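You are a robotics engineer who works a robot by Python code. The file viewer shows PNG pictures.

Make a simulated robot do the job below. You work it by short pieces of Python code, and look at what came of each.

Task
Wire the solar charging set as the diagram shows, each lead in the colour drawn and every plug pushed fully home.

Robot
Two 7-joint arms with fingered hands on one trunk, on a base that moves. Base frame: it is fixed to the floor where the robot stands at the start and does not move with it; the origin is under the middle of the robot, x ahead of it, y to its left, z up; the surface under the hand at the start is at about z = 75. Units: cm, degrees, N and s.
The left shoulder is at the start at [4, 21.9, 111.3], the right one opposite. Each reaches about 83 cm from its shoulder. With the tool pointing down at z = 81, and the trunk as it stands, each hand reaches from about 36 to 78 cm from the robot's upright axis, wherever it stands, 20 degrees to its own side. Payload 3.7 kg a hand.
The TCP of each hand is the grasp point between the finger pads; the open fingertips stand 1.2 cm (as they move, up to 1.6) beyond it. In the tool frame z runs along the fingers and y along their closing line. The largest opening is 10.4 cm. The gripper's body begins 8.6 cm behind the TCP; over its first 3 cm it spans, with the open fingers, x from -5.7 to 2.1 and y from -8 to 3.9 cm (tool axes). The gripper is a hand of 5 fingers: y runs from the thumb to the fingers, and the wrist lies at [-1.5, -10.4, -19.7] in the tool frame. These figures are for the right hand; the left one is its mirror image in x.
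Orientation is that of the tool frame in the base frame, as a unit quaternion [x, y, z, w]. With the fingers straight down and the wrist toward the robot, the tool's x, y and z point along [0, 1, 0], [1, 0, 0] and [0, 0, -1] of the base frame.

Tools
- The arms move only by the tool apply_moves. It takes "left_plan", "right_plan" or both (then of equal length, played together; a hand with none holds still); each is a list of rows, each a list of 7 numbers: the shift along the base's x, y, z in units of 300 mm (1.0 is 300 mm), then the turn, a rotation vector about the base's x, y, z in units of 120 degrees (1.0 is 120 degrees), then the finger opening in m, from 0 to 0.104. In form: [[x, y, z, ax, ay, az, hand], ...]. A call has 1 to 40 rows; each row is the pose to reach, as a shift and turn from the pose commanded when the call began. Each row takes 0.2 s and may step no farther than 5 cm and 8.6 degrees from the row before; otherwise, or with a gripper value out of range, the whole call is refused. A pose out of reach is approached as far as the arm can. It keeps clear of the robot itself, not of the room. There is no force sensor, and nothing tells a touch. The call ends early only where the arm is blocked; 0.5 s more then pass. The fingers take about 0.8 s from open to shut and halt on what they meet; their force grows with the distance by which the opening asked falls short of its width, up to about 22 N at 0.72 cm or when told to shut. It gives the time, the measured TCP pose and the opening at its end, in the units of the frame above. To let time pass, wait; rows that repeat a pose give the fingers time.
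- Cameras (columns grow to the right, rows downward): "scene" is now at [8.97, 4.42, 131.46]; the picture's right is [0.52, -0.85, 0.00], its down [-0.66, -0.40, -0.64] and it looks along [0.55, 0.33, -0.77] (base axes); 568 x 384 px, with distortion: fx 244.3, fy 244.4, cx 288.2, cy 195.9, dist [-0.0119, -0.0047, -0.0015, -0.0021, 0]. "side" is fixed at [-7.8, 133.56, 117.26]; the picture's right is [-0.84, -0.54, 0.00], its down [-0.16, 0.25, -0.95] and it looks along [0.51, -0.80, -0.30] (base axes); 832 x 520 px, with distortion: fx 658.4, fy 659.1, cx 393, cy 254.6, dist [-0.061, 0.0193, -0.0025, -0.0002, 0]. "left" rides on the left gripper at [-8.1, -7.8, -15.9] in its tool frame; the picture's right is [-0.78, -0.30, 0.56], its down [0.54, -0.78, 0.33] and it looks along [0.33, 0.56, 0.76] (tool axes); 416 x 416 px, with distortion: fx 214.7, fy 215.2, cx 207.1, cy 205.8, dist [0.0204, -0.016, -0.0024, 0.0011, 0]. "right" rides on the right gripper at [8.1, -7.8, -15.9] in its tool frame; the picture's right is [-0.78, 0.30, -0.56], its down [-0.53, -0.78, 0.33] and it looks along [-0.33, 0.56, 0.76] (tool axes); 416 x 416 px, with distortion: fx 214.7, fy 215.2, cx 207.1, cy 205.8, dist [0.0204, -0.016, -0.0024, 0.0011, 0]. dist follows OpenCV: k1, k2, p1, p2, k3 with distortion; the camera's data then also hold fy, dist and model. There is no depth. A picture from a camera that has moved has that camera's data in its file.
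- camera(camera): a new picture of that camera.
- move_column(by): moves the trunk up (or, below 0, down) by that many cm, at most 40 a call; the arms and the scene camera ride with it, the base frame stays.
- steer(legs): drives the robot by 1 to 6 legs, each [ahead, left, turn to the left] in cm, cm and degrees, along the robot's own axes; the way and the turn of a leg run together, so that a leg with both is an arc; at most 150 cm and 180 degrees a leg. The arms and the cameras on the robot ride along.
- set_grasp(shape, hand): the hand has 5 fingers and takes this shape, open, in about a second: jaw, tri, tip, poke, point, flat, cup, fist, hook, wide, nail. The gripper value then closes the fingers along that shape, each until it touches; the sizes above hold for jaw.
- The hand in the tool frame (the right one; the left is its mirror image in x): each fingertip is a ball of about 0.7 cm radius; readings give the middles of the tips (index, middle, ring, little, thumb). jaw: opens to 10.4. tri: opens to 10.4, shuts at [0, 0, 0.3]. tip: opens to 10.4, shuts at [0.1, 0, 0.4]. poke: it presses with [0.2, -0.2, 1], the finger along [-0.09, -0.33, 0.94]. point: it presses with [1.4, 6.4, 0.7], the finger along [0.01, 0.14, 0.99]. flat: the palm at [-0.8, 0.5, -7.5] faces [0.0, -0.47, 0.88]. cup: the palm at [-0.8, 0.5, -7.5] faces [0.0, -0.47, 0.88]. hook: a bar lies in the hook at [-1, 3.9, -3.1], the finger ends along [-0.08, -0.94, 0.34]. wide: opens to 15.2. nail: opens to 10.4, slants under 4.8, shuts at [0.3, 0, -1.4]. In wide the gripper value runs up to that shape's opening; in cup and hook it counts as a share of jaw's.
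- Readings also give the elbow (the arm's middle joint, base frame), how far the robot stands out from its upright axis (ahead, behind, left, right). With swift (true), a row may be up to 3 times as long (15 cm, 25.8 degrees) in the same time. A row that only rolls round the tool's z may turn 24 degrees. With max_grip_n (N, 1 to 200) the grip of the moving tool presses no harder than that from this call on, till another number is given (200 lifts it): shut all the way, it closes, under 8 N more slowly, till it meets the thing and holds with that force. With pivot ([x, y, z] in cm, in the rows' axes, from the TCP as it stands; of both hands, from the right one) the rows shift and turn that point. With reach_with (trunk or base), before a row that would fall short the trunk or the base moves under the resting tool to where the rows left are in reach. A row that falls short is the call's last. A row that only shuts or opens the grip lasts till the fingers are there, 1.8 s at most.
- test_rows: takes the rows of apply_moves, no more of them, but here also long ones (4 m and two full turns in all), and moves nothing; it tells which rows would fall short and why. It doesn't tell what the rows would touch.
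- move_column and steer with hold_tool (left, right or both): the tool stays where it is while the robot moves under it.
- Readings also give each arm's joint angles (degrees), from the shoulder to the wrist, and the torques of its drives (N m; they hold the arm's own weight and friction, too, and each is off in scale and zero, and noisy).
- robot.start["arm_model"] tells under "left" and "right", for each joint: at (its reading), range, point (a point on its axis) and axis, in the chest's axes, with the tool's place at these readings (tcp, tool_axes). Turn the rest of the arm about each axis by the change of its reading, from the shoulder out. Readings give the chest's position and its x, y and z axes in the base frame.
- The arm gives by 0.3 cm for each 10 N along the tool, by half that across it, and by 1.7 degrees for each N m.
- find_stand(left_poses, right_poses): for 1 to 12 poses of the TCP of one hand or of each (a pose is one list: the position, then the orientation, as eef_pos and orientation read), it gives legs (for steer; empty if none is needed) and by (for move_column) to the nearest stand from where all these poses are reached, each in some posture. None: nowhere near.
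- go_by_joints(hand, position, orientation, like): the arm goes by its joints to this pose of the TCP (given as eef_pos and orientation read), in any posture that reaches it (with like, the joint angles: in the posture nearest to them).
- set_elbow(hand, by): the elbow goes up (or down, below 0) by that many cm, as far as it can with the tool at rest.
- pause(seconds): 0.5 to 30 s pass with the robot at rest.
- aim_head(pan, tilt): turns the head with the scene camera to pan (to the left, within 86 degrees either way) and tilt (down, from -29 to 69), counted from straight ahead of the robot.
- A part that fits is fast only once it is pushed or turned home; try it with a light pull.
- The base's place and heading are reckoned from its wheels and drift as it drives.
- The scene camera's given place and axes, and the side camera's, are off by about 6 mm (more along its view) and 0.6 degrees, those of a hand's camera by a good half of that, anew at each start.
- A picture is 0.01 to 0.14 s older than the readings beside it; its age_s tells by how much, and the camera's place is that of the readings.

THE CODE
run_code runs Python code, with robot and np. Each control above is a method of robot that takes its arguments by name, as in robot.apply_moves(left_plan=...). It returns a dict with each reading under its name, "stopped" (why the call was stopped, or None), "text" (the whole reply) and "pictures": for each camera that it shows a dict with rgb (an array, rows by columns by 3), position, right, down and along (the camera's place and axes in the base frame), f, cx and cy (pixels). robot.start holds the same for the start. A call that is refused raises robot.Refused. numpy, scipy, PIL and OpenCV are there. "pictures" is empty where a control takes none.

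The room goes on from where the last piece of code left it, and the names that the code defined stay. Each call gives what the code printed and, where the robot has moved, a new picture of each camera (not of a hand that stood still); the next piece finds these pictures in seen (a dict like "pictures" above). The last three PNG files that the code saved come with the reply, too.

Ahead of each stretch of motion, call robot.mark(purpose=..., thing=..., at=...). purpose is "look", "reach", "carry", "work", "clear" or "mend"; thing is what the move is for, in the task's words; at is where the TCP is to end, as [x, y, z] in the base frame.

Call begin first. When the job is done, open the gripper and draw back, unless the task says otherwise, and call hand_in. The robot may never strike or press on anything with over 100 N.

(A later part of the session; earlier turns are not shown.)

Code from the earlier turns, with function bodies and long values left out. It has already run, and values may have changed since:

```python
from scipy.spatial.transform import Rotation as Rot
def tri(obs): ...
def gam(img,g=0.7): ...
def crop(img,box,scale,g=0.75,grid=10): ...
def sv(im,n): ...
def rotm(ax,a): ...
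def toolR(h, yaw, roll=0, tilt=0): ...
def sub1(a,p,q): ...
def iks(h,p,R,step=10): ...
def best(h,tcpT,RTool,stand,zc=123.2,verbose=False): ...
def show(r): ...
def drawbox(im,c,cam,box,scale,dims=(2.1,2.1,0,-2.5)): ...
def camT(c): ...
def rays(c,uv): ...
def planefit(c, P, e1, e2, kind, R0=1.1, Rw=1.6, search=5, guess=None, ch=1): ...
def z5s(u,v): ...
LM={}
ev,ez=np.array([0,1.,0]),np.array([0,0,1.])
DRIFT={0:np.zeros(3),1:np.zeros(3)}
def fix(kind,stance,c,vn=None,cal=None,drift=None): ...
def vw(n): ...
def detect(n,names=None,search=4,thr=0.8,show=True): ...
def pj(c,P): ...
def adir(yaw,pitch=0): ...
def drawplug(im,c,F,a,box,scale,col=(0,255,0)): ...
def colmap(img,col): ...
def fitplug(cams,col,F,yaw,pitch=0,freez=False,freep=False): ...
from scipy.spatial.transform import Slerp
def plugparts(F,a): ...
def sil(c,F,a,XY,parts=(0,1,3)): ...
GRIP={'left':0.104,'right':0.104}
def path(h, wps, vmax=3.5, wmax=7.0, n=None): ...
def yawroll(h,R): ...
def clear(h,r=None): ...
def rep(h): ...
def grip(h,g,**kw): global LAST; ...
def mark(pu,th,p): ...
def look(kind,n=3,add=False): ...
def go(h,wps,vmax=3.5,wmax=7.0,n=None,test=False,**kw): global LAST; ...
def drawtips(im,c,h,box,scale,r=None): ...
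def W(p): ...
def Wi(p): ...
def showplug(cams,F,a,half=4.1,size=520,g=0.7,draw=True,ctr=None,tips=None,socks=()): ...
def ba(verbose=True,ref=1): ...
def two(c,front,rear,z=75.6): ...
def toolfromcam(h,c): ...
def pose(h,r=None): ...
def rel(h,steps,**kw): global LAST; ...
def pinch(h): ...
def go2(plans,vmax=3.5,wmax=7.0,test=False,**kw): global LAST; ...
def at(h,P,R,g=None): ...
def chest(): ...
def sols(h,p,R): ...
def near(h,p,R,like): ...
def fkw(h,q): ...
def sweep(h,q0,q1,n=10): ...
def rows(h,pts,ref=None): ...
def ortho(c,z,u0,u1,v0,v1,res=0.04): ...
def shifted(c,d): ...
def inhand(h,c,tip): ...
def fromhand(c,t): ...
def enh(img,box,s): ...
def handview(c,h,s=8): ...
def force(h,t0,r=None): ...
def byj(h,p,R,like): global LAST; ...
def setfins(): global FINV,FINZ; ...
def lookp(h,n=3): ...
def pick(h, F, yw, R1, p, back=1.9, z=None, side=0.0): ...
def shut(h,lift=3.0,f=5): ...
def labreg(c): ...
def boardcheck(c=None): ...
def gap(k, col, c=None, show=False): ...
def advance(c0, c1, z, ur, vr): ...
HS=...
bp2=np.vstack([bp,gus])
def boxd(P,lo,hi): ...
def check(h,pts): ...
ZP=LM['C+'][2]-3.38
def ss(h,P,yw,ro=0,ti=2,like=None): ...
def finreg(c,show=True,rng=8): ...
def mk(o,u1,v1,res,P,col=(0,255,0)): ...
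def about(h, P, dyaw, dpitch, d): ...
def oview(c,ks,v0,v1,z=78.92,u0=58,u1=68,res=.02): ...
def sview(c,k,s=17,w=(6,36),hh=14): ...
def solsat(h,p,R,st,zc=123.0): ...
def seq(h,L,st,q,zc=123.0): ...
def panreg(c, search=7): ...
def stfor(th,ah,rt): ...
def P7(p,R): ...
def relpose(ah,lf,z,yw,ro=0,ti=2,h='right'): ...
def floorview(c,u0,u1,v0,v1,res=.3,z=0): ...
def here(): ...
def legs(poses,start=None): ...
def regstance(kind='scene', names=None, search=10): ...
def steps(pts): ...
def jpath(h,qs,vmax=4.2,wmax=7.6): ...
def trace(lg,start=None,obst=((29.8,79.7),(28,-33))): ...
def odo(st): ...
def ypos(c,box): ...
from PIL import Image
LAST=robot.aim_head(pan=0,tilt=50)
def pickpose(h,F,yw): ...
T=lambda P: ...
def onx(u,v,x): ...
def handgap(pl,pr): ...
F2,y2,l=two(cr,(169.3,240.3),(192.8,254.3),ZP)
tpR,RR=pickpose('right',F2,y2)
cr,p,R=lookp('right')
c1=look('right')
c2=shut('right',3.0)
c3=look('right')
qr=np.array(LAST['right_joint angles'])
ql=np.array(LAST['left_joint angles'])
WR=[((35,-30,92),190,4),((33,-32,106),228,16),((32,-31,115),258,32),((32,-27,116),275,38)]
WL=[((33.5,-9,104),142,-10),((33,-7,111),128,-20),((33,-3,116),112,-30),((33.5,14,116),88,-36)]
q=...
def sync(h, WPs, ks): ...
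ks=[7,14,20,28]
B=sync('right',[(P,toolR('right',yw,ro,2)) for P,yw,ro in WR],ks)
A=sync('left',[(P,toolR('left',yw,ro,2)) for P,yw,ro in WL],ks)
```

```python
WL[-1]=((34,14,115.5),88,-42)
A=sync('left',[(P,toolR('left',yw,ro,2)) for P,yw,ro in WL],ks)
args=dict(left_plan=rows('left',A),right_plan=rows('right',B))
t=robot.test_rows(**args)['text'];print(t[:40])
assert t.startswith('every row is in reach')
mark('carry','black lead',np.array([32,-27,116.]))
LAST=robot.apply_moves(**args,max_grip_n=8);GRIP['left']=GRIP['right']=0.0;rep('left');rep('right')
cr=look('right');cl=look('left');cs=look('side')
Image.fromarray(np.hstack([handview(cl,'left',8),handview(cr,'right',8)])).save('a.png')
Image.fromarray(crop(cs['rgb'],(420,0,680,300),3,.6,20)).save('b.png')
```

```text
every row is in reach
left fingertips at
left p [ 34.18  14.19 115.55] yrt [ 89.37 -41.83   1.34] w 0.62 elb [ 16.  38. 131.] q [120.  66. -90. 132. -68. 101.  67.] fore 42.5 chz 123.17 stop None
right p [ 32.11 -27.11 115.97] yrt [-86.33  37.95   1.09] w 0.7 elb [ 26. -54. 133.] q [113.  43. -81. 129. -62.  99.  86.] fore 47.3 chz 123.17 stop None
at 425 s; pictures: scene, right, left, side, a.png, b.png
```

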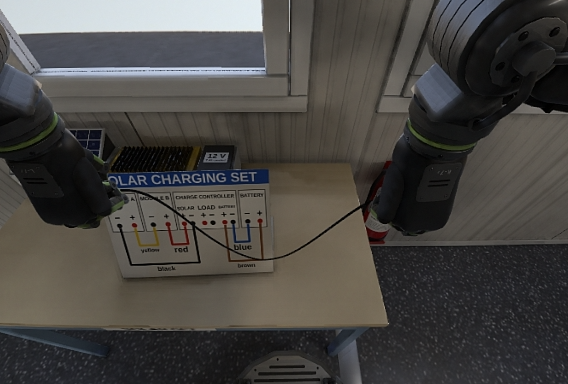

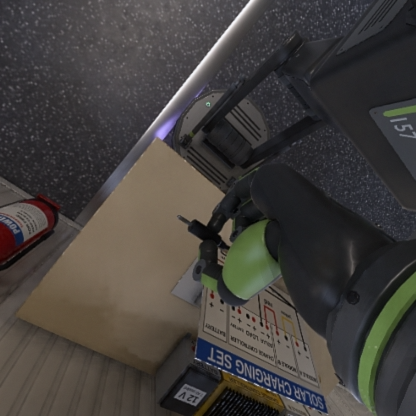

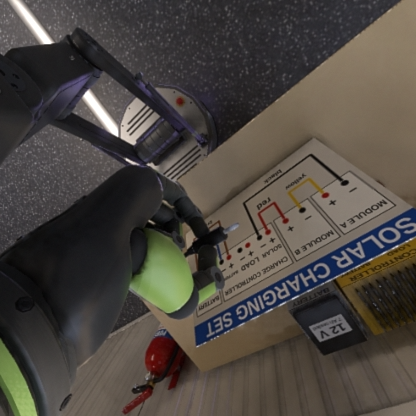

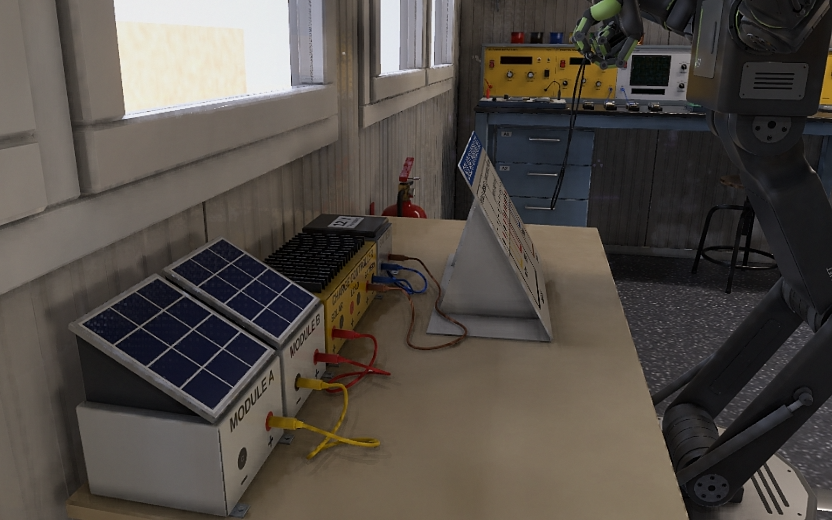

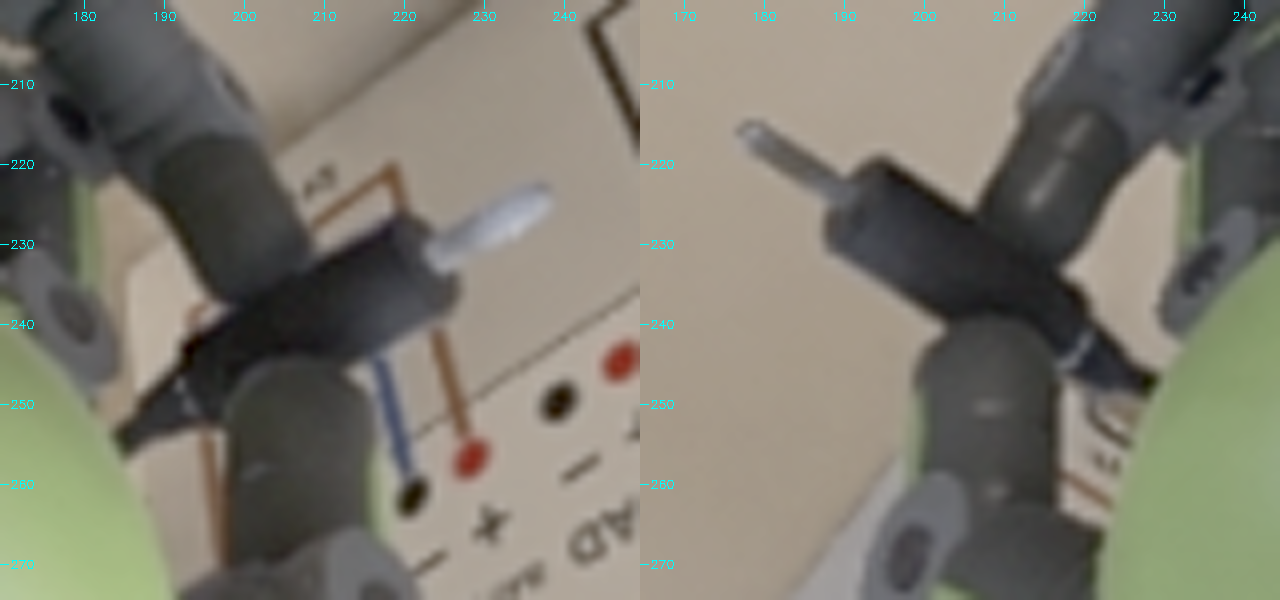

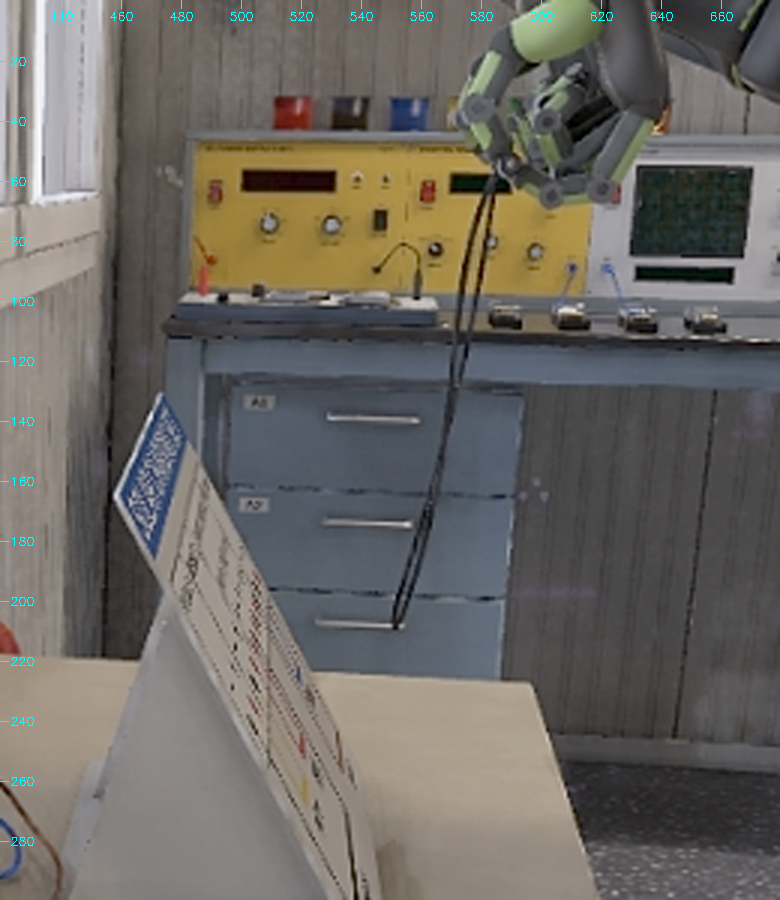

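```python
pl_,Rl_=pose('left');pr_,Rr_=pose('right')
print(tri([(cs,552.5,209),(look('scene'),264,260)]))
a0=here();Rb0=rotm(ez,np.radians(a0[2]));o0=np.array([a0[0],a0[1],0])
relp={k:Rb0.T@(np.array(P)-o0) for k,P in dict(L=pl_,R=pr_,loop=(35,-7,86),rs=(33,-17,104)).items()}
lg=legs([odo((2,42,7)),odo((23.0,45.6,18.8))]);print(lg);trace(lg)
a=a0.copy()
for L in lg:
    for i in range(50):
        th=np.radians(a[2]+L[2]/100);a=a+[*(rotm(ez,th)[:2,:2]@np.array(L[:2])/50),L[2]/50]
        if i%10==9:
            Ps={k:rotm(ez,np.radians(a[2]))@v+[a[0],a[1],0] for k,v in relp.items()}
            print(a.round(0),{k:(v.round(0)[:2].tolist(),round(float(np.linalg.norm(bp2-v,axis=1).min()),1)) for k,v in Ps.items()})
```

```text
(array([35.97, -6.72, 86.33]), array([0.17, 0.17]))
[[6.2, 54.34, 6.81], [21.31, -1.18, 11.8]]
end [23.5 45.9 18.5] clearance of the legs [5.3, 4.3]
[ 1. -1.  1.] {'L': ([35.0, 26.0], 21.9), 'R': ([34.0, -15.0], 25.1), 'loop': ([36.0, 5.0], 6.4), 'rs': ([34.0, -5.0], 17.1)}
[ 1. 10.  3.] {'L': ([35.0, 38.0], 21.8), 'R': ([35.0, -4.0], 22.8), 'loop': ([37.0, 16.0], 5.5), 'rs': ([35.0, 6.0], 16.0)}
[ 2. 21.  4.] {'L': ([35.0, 49.0], 26.4), 'R': ([36.0, 8.0], 21.8), 'loop': ([37.0, 28.0], 4.7), 'rs': ([36.0, 18.0], 15.1)}
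[ 2. 31.  5.] {'L': ([34.0, 61.0], 34.7), 'R': ([36.0, 20.0], 21.1), 'loop': ([37.0, 40.0], 7.5), 'rs': ([36.0, 30.0], 14.4)}
[ 2. 42.  7.] {'L': ([34.0, 73.0], 44.6), 'R': ([37.0, 31.0], 20.5), 'loop': ([37.0, 52.0], 18.4), 'rs': ([36.0, 42.0], 16.0)}
[ 7. 43.  9.] {'L': ([37.0, 74.0], 45.0), 'R': ([41.0, 33.0], 17.5), 'loop': ([41.0, 54.0], 19.6), 'rs': ([41.0, 43.0], 14.0)}
[11. 43. 11.] {'L': ([40.0, 76.0], 45.7), 'R': ([46.0, 35.0], 15.4), 'loop': ([45.0, 55.0], 21.6), 'rs': ([45.0, 45.0], 13.1)}
[15. 44. 14.] {'L': ([43.0, 78.0], 46.8), 'R': ([51.0, 37.0], 14.7), 'loop': ([48.0, 58.0], 24.2), 'rs': ([49.0, 47.0], 13.7)}
[19. 45. 16.] {'L': ([45.0, 80.0], 48.2), 'R': ([55.0, 40.0], 15.8), 'loop': ([52.0, 60.0], 27.1), 'rs': ([53.0, 50.0], 15.8)}
[24. 46. 19.] {'L': ([48.0, 82.0], 50.0), 'R': ([59.0, 42.0], 18.3), 'loop': ([56.0, 62.0], 30.4), 'rs': ([57.0, 52.0], 18.9)}
at 425 s; pictures: none, as the robot has not moved
```

```python
lg=legs([odo((1,42,7)),odo((23.0,45.6,18.8))]);print(lg);trace(lg)
mark('carry','black lead',np.array([59,42,116.]))
LAST=robot.steer(legs=lg);print(LAST['stopped'],here())
DRIFT[6]=DRIFT[5].copy();STANCE=6
LAST=robot.aim_head(pan=-12,tilt=55)
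rep('left');rep('right')
c=regstance(search=8)
cr=look('right');cl=look('left');cs=look('side')
Image.fromarray(np.hstack([handview(cl,'left',8),handview(cr,'right',8)])).save('a.png')
Image.fromarray(gam(c['rgb'],.7)).resize((1136,768),Image.LANCZOS).save('b.png')
```

```text
[[5.2, 54.4, 6.81], [22.29, -1.4, 11.8]]
end [23.5 45.9 18.5] clearance of the legs [5.3, 4.3]
None [23.41 46.57 18.6 ]
left p [ 47.87  82.37 115.6 ] yrt [108.08 -41.76   1.44] w 0.62 elb [ 23.  99. 131.] q [120.  66. -90. 132. -68. 101.  67.] fore 57.7 chz 123.09 stop None
right p [ 59.11  42.75 115.93] yrt [-67.61  37.95   1.49] w 0.67 elb [ 62.  15. 133.] q [113.  43. -81. 129. -62.  99.  86.] fore 33.4 chz 123.09 stop None
16 inliers 16 [-0.58 -0.13 -0.12] 0.09
16 inliers 16 [-0.58 -0.13 -0.12] 0.09
at 432 s; pictures: scene, right, left, side, a.png, b.png
```

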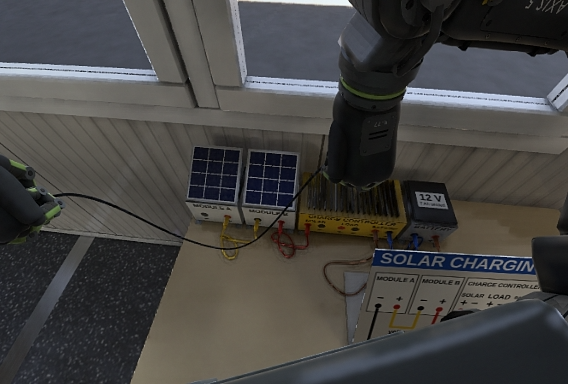

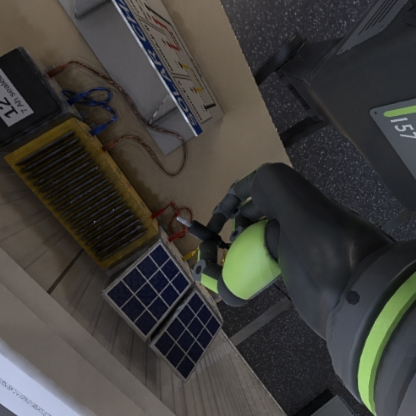

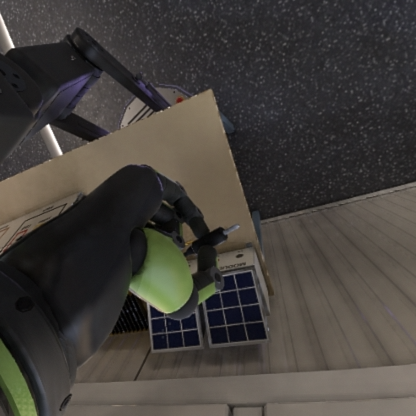

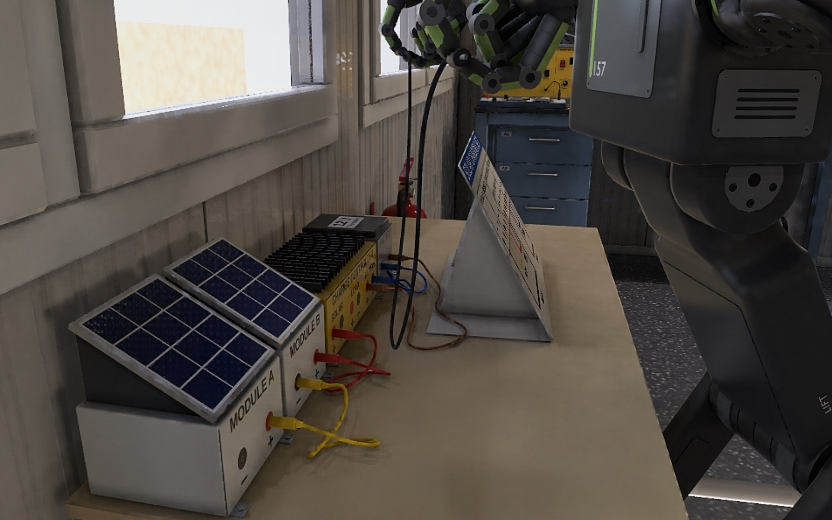

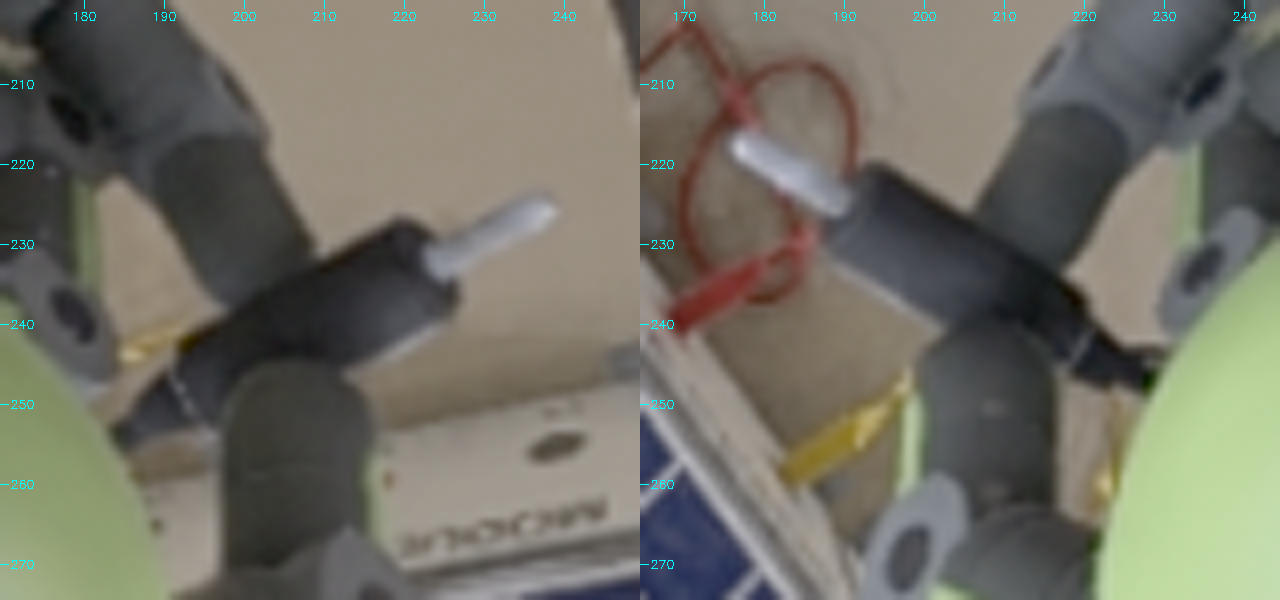

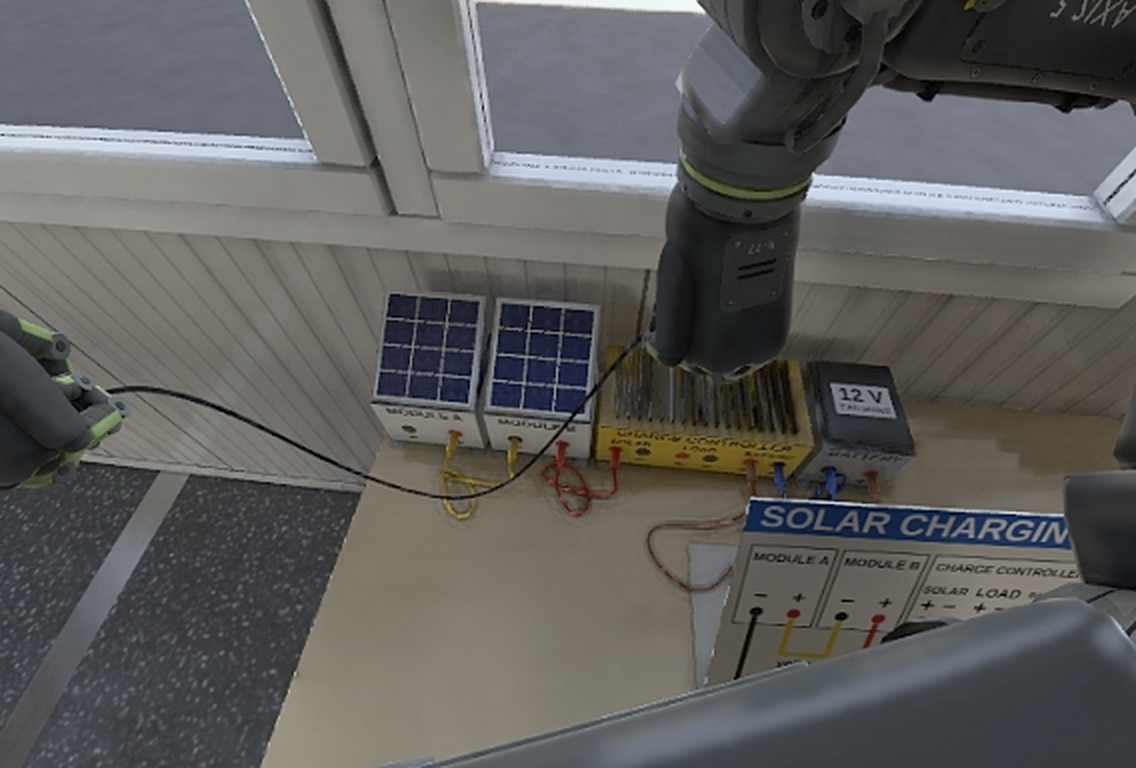

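```python
qr=np.array(LAST['right_joint angles']);ql=np.array(LAST['left_joint angles'])
pS,RS,_=at('right',Wi(LM['S-'])+[-5.0,0,0.25],toolR('right',0.1,35,2));print(pS)
WR=[((58.5,44,104),-42,37),((58.5,43.5,91),-15,36),((59.5,42,82),-2,35),(pS,0.1,35)]
WL=[((46.5,82,107),88,-34),((45,81,98),66,-26),((45,80,91),50,-20),((45.5,79.5,89),45,-18)]
q=qr
for P,yw,ro in WR: q=ss('right',np.array(P,float),yw,ro,2,q)
q=ql
for P,yw,ro in WL: q=ss('left',np.array(P,float),yw,ro,2,q)
ks=[6,12,17,20]
B=sync('right',[(P,toolR('right',yw,ro,2)) for P,yw,ro in WR],ks);A=sync('left',[(P,toolR('left',yw,ro,2)) for P,yw,ro in WL],ks)
print(handgap(A,B));check('left',A);check('right',B)
print(robot.test_rows(left_plan=rows('left',A),right_plan=rows('right',B))['text'][:200])
# does the waiting left hand hide the socket from the side camera?
HL=A[-1][0]+(HS[:,:3]*[-1,1,1])@A[-1][1].T;o=cs['position']
for X in (LM['S-'],LM['S-']-[6,0,0]):
    d=(X-o)/np.linalg.norm(X-o);print((np.linalg.norm(np.cross(HL-o,d),axis=1)-HS[:,3]).min())
```

```text
[62.17 42.59 78.03]
[ 58.  44. 104.] -42 37 q [ 91.  44. -85. 138. -85.  95.  66.] elb [ 64.  15. 124.] fore 24.5 marg 6 wrist [ 55.  43. 126.] cam [ 62.  36. 122.]
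[58. 44. 91.] -15 36 q [  64.   48.  -86.  134. -114.   93.   30.] elb [ 61.  12. 113.] fore 12.7 marg 10 wrist [ 56.  41. 113.] cam [ 65.  38. 109.]
[60. 42. 82.] -2 35 q [  55.   50.  -91.  124. -127.   82.   10.] elb [ 59.  11. 110.] fore 7.1 marg 20 wrist [ 57.  39. 104.] cam [ 67.  39. 100.]
[62. 43. 78.] 0.1 35 q [  55.   47.  -95.  114. -127.   75.    3.] elb [ 59.  12. 110.] fore 8.5 marg 30 wrist [ 60.  40. 100.] cam [70. 40. 96.]
[ 46.  82. 107.] 88 -34 q [107.  70. -95. 135. -77.  97.  46.] elb [ 23. 100. 127.] fore 53.9 marg 9 wrist [ 44.  80. 129.] cam [ 44.  90. 125.]
[45. 81. 98.] 66 -26 q [  95.   67. -103.  136.  -91.   93.   27.] elb [ 25. 100. 124.] fore 48.8 marg 8 wrist [ 45.  79. 120.] cam [ 48.  88. 116.]
[45. 80. 91.] 50 -20 q [  80.   60. -103.  132. -105.   95.   17.] elb [ 28.  99. 120.] fore 44.1 marg 12 wrist [ 46.  76. 113.] cam [ 51.  85. 109.]
[46. 80. 89.] 45 -18 q [  82.   55. -109.  129. -107.   92.   15.] elb [ 31.  98. 120.] fore 42.4 marg 15 wrist [ 47.  75. 111.] cam [ 53.  83. 107.]
[28. 28. 28. 29. 29. 29. 29. 29. 30. 30. 30. 30. 30. 30. 30. 30. 30. 30. 30. 30. 30.]
21 {}
21 {'board': (2.7, 'palm', 11), 'ctrl': (3.1, 'kn1', 20), 'S+': (1.7, 'thtip', 20)}
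every row is in reach
left fingertips at the last pose, as now bent (base frame): [[12.0, 91.3, 90.1], [11.1, 90.2, 94.6], [10.6, 88.5, 95.2], [10.0, 87.4, 95.8], [13.8, 90.3, 90.8]]
right fingertips 
6.757507803365588
3.5501714875045356
at 432 s; pictures: scene, side
```

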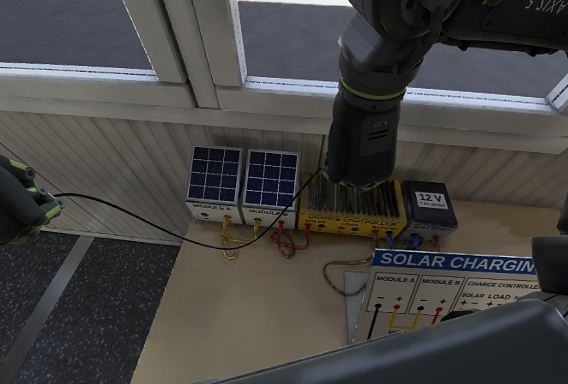

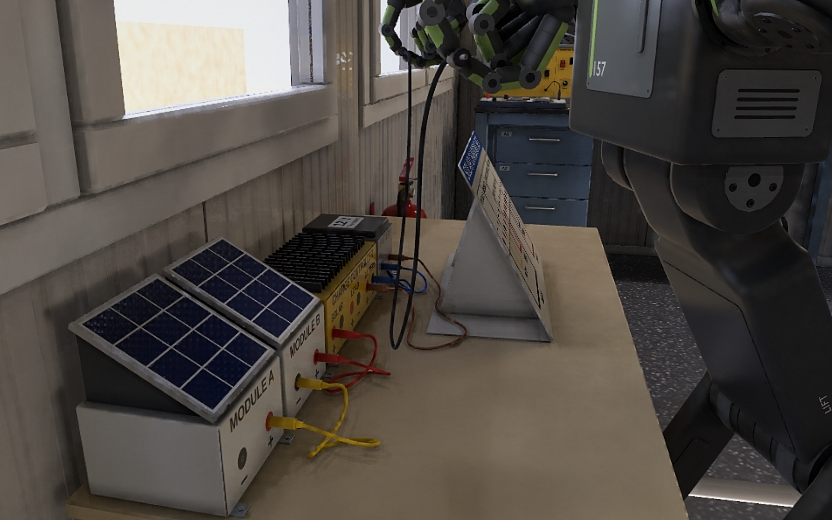

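```python
pS,RS,_=at('right',Wi(LM['S-'])+[-5.0,0,0.25],toolR('right',0.1,32,2))
WR=[((62.5,44,104),-42,34),((63,44,92),-15,32),((62.3,42.7,82.5),-2,32),(pS,0.1,32)]
WL=[((48,82,107),88,-34),((47,82,98),66,-26),((46,81,91),52,-20),((46,80.5,89),48,-18)]
q=qr
for P,yw,ro in WR: q=ss('right',np.array(P,float),yw,ro,2,q)
q=ql
for P,yw,ro in WL: q=ss('left',np.array(P,float),yw,ro,2,q)
B=sync('right',[(P,toolR('right',yw,ro,2)) for P,yw,ro in WR],ks);A=sync('left',[(P,toolR('left',yw,ro,2)) for P,yw,ro in WL],ks)
check('left',A);check('right',B)
print([round(min(s[2] for s in sols('right',p,R) if s[0][5]>0 and -130<s[0][2]<-75),1) for p,R,_ in B[8:]])
args=dict(left_plan=rows('left',A),right_plan=rows('right',B));print(robot.test_rows(**args)['text'][:40])
HL=A[-1][0]+(HS[:,:3]*[-1,1,1])@A[-1][1].T;o=cs['position']
for X in (LM['S-'],LM['S-']-[6,0,0]):
    d=(X-o)/np.linalg.norm(X-o);print((np.linalg.norm(np.cross(HL-o,d),axis=1)-HS[:,3]).min())
```

```text
[ 62.  44. 104.] -42 34 q [ 90.  44. -83. 128. -84.  99.  56.] elb [ 64.  15. 123.] fore 24.6 marg 16 wrist [ 59.  44. 126.] cam [ 66.  37. 122.]
[63. 44. 92.] -15 32 q [  69.   46.  -85.  125. -107.   96.   23.] elb [ 62.  14. 115.] fore 16.0 marg 19 wrist [ 60.  43. 114.] cam [ 70.  40. 110.]
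[62. 43. 82.] -2 32 q [  54.   47.  -86.  119. -123.   87.    5.] elb [ 59.  12. 110.] fore 9.6 marg 25 wrist [ 60.  41. 105.] cam [ 70.  40. 100.]
[62. 43. 78.] 0.1 32 q [  50.   45.  -88.  113. -129.   82.    1.] elb [ 58.  13. 108.] fore 8.0 marg 31 wrist [ 60.  41. 100.] cam [70. 41. 96.]
[ 48.  82. 107.] 88 -34 q [106.  68. -94. 133. -77.  97.  46.] elb [ 24. 100. 127.] fore 53.8 marg 11 wrist [ 46.  80. 129.] cam [ 46.  90. 125.]
[47. 82. 98.] 66 -26 q [  94.   65. -101.  131.  -91.   94.   24.] elb [ 26. 100. 124.] fore 49.5 marg 13 wrist [ 47.  80. 120.] cam [ 50.  89. 116.]
[46. 81. 91.] 52 -20 q [  80.   60. -101.  129. -104.   95.   16.] elb [ 28.  99. 120.] fore 45.0 marg 15 wrist [ 47.  77. 113.] cam [ 52.  86. 109.]
[46. 80. 89.] 48 -18 q [  82.   56. -108.  127. -106.   92.   15.] elb [ 30.  98. 120.] fore 43.4 marg 17 wrist [ 47.  76. 111.] cam [ 53.  84. 107.]
21 {}
21 {'ctrl': (3.1, 'kn1', 18), 'S+': (1.6, 'thtip', 20)}
[np.float64(18.8), np.float64(18.1), np.float64(15.3), np.float64(14.6), np.float64(13.9), np.float64(13.1), np.float64(10.3), np.float64(9.6), np.float64(8.9), np.float64(8.2), np.float64(7.5), np.float64(7.0), np.float64(6.8)]
every row is in reach
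left fingertips at
5.905321542314123
2.7288199021219044
at 432 s; pictures: scene, side
```

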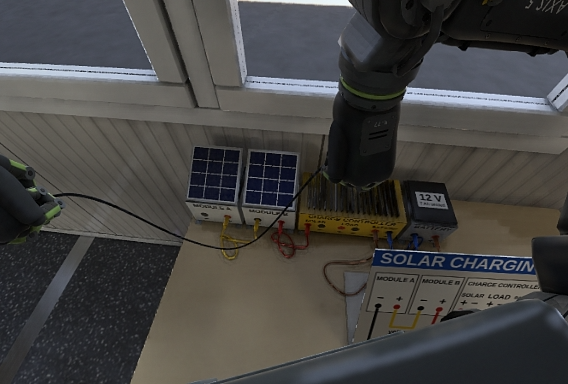

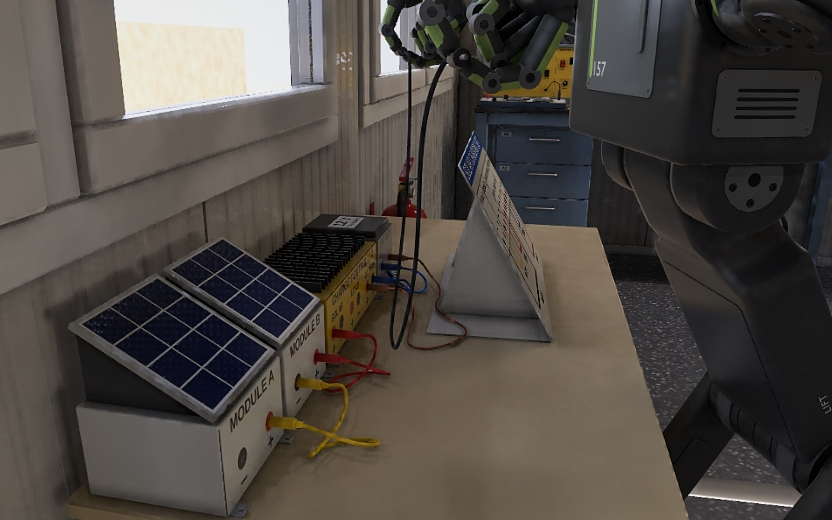

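```python
WR=[((62.5,44,104),-42,34),((63,44,93),-16,32),((62.5,43.2,88),-6,32),((62.2,42.7,85),0,32)];ks=[6,12,15,17]
B=sync('right',[(P,toolR('right',yw,ro,2)) for P,yw,ro in WR],ks);A=sync('left',[(P,toolR('left',yw,ro,2)) for P,yw,ro in WL],ks)
check('right',B)
args=dict(left_plan=rows('left',A),right_plan=rows('right',B));t=robot.test_rows(**args)['text'];assert t.startswith('every row is in reach'),t
mark('carry','black lead, plug for SOLAR -',pS)
LAST=robot.apply_moves(**args,max_grip_n=8);rep('left');rep('right')
cr=look('right');cl=look('left');cs=look('side')
Image.fromarray(np.hstack([handview(cl,'left',8),handview(cr,'right',8)])).save('a.png')
Image.fromarray(crop(cs['rgb'],(280,60,560,460),2.5,.6,20)).save('b.png')
```

```text
18 {'ctrl': (3.6, 'pip', 17)}
left p [46.04 80.15 89.04] yrt [ 48.87 -18.29   1.82] w 0.62 elb [ 31.  98. 121.] q [  86.   55. -113.  128. -106.   90.   17.] fore 43.2 chz 123.29 stop None
right p [62.12 42.79 84.84] yrt [-1.33 31.82  1.61] w 0.67 elb [ 62.  13. 118.] q [  76.   46. -109.  121. -115.   77.   11.] fore 11.8 chz 123.29 stop None
at 437 s; pictures: scene, right, left, side, a.png, b.png
```

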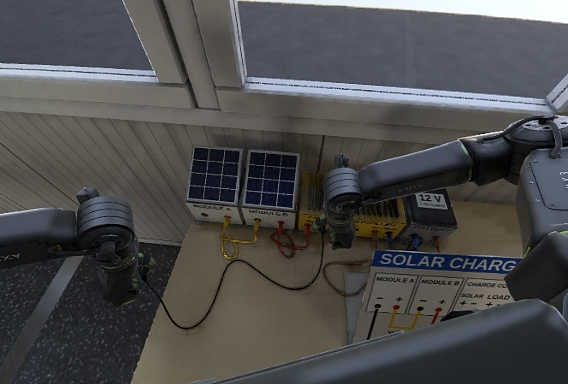

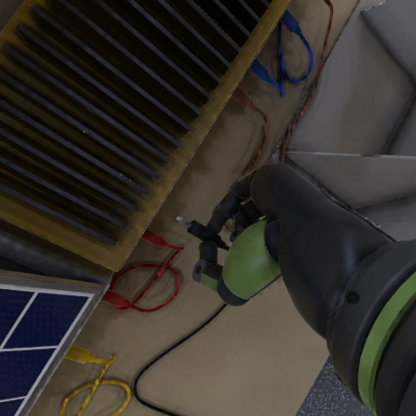

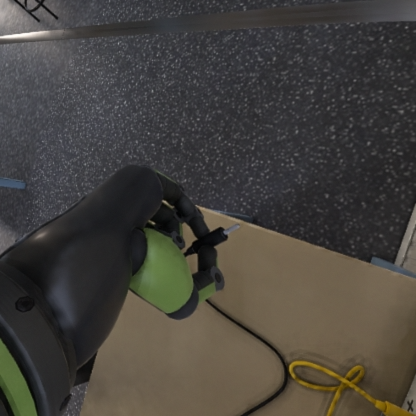

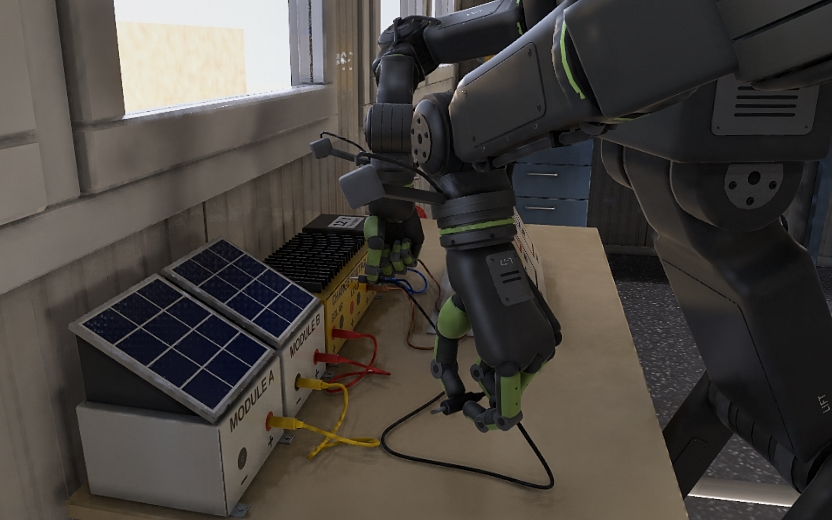

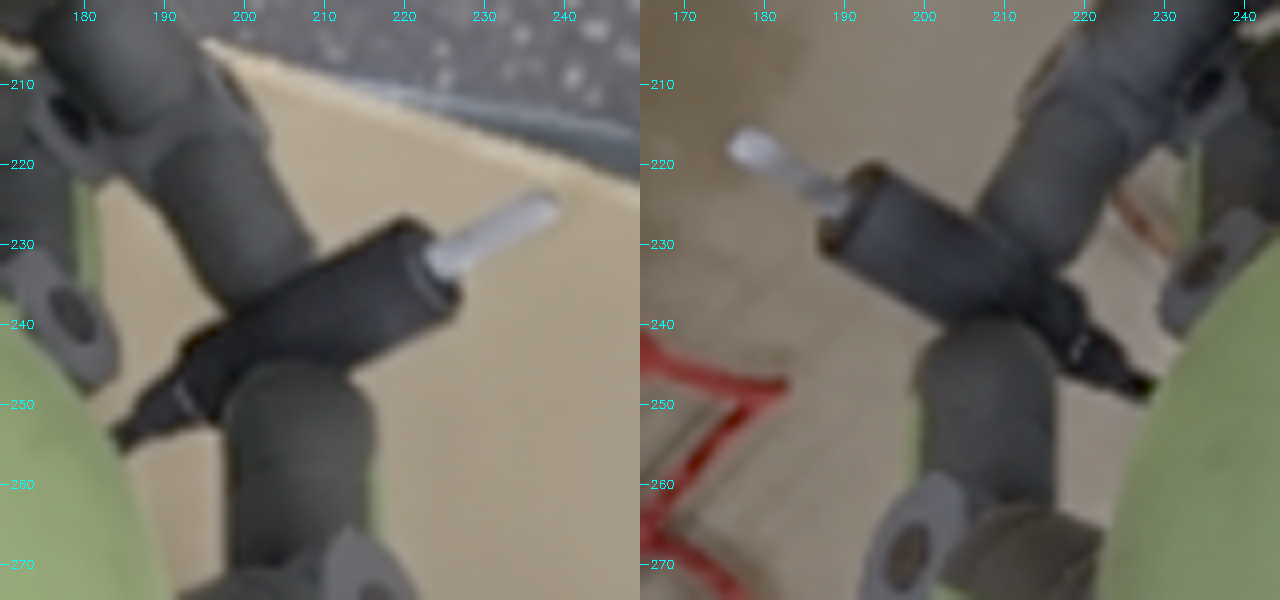

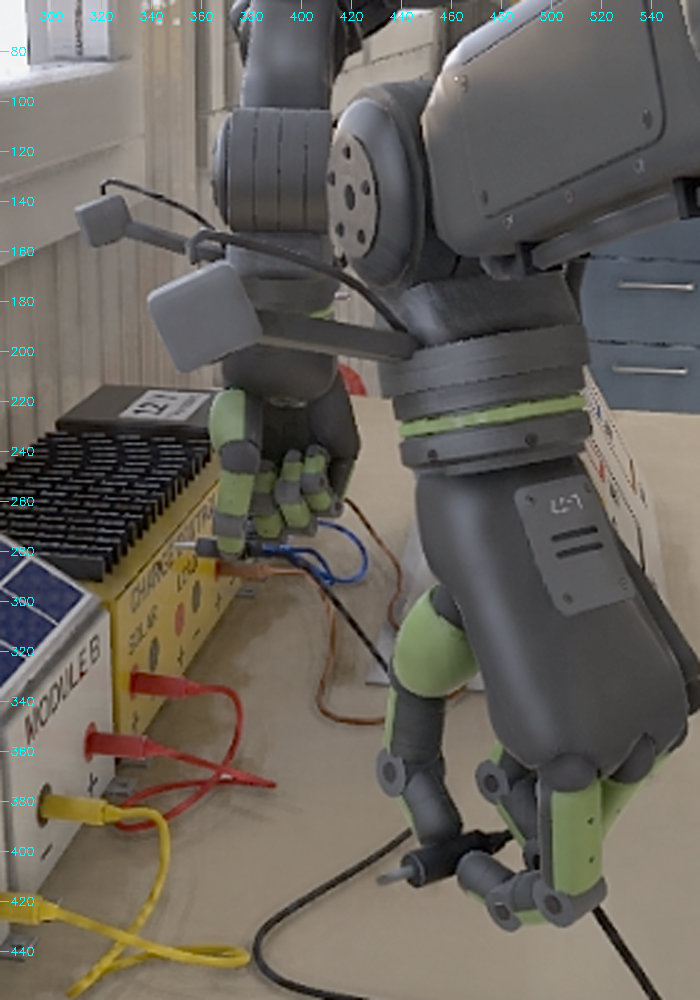

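```python
cr=look('right',6);cs=look('side',8)
dv=finreg(cr)
Image.fromarray(enh(cs['rgb'],(344,266,396,292),20)).save('a.png')
Image.fromarray(ortho(cr,85.85,58,68,38,46,.0125)).save('b.png')
```

```text
fins 9 of 9 dv -0.329 dz 0.169 rms 0.007
at 437 s; pictures: a.png, b.png
```

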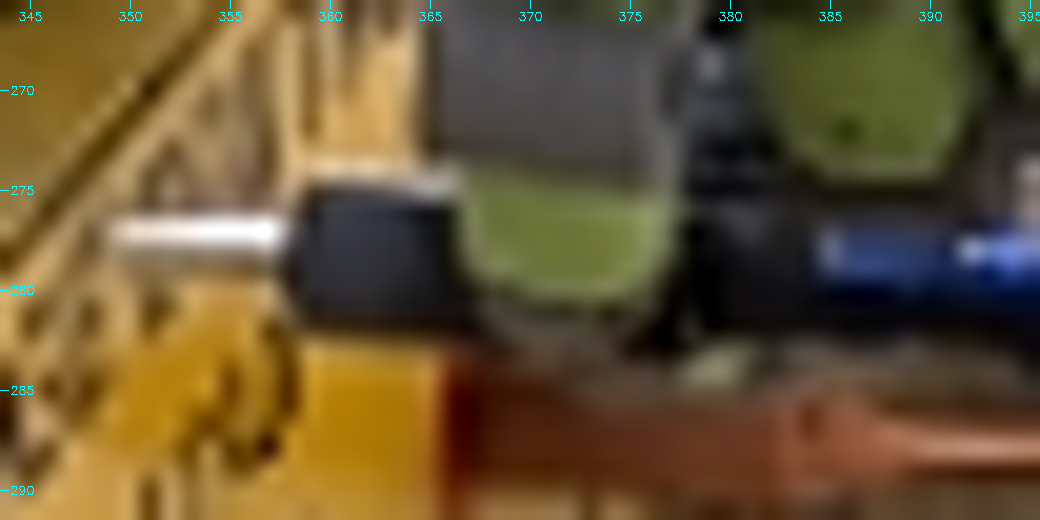

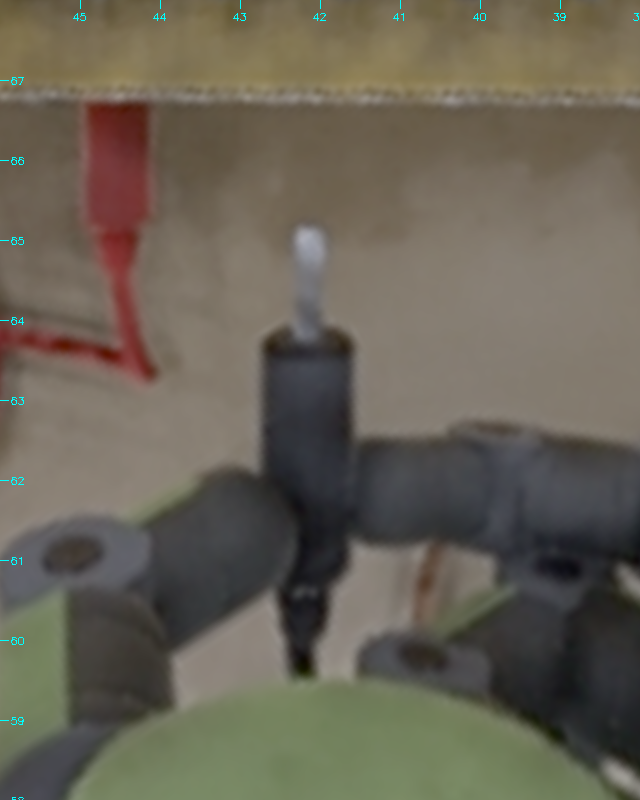

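```python
crs=shifted(cr,dv)
Tp,e=tri([(crs,175.7,217.3),(cs,348.8,277.6)]);Fp,e2=tri([(crs,190.4,225.4),(cs,358.6,278.4)]);Bp,e3=tri([(crs,223.5,246),(cs,384,279.2)]);print(Tp,e,Fp,e2,Bp,e3)
print(pj(cs,np.array([Tp,Tp-[1.5,0,0],Tp-[5,0,0]])))
p,R=pose('right');print('pinch',W(p+R@pinch('right')),'tips',LAST['right_fingertips'][0],LAST['right_fingertips'][4])
print(pj(cs,np.array([LM['S+'],LM['S+']-[3,0,0],LM['S-']])))
sv(np.vstack([sview(cs,'S+'),sview(cs,'S-')]),'a.png')
```

```text
[65.31 41.91 86.04] [0.12 0.12] [63.87 41.87 86.02] [0.13 0.13] [60.24 41.92 86.18] [0.06 0.06]
[[349.66 277.41]
 [359.87 278.16]
 [383.95 279.91]]
pinch [61.79 41.78 86.03] tips [0.43, 0.91, -1.44] [0.27, -1.28, -1.56]
[[333.16 332.49]
 [353.72 334.36]
 [341.08 321.56]]
at 437 s; pictures: a.png
```

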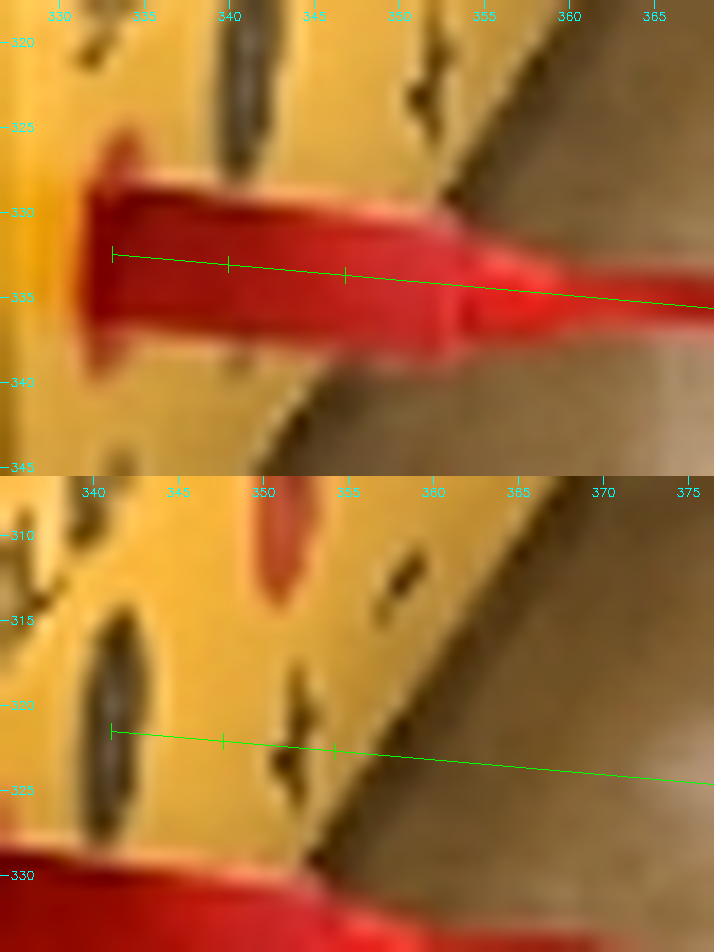

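```python
p,R=pose('right');P=p+R@pinch('right')
w=about('right',P,0.4,0.5,[0.2,-0.41,-7.08])
check('right',path('right',[w],2.2,5))
go('right',[w],2.2,5)
cr=look('right',6);cs=look('side',8)
dv=finreg(cr);crs=shifted(cr,dv)
sv(sview(cs,'S-',22),'a.png')
sv(oview(crs,['S+','S-'],38,48,u0=59,u1=68,res=.0125),'b.png')
sv(handview(cr,'right',10),'c.png')
```

```text
5 {'ctrl': (3.0, 'kn1', 4), 'S+': (1.4, 'thtip', 4)}
right p [62.3  42.38 77.77] yrt [-0.8  31.63  2.01] w 0.6 elb [ 62.  15. 114.] q [  68.   43. -112.  112. -123.   70.   10.] fore 9.3 chz 123.29 stop None
fins 9 of 9 dv -0.279 dz 0.13 rms 0.006
at 438 s; pictures: scene, right, side, a.png, b.png, c.png
```

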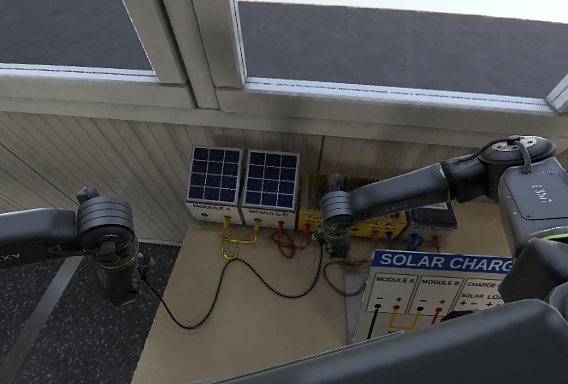

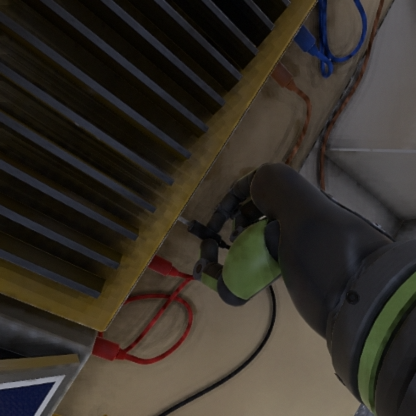

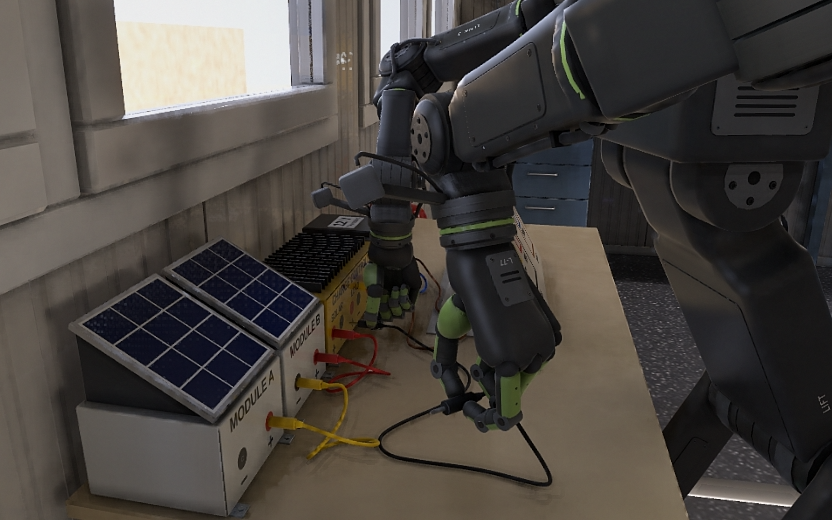

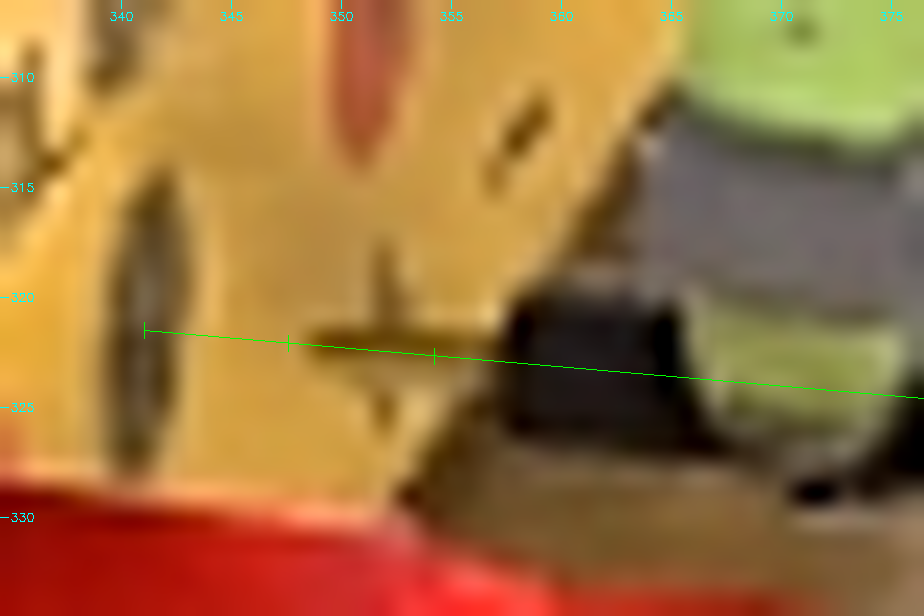

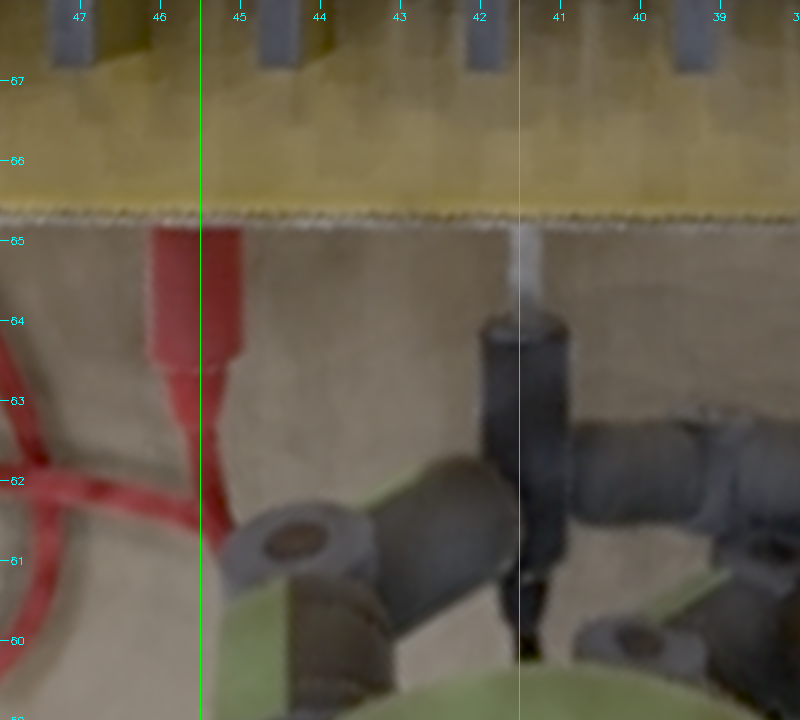

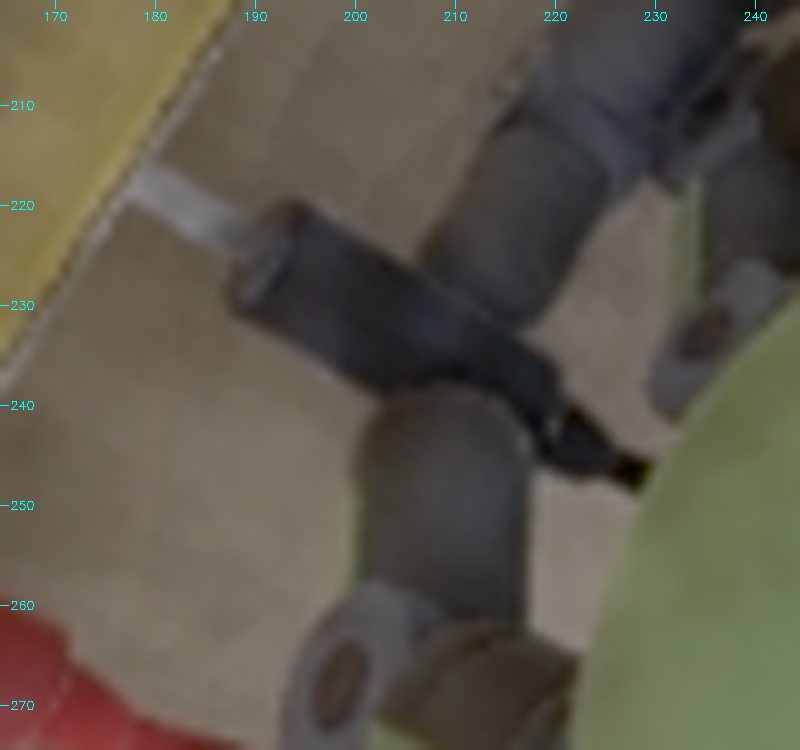

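```python
print(LAST['right_fingertips'][0],LAST['right_fingertips'][4])
mark('work','black lead, plug into SOLAR -',pose('right')[0]+[3,0,0])
rel('right',[(0.3,0.06,0.01),(0.6,0.12,0.02)])
T0=np.array(LAST['right_joint torques'])
cr=look('right',6);cs=look('side',8)
dv=finreg(cr);crs=shifted(cr,dv)
sv(sview(cs,'S-',22),'a.png')
sv(oview(crs,['S+','S-'],38,48,u0=59,u1=68,res=.0125),'b.png')
```

```text
[0.41, 1.01, -1.17] [0.27, -1.17, -1.55]
right p [62.9  42.48 77.98] yrt [-0.74 31.69  1.92] w 0.6 elb [ 62.  15. 114.] q [  68.   43. -111.  111. -122.   70.    9.] fore 9.9 chz 123.29 stop None
   tips [0.32, 0.97, -1.26] [0.27, -1.17, -1.55] tq [9.9, 2.15, 6.0, 2.85, -0.06, 0.18, -0.34] t 438.9
fins 9 of 9 dv -0.142 dz -0.021 rms 0.004
at 439 s; pictures: scene, right, side, a.png, b.png
```

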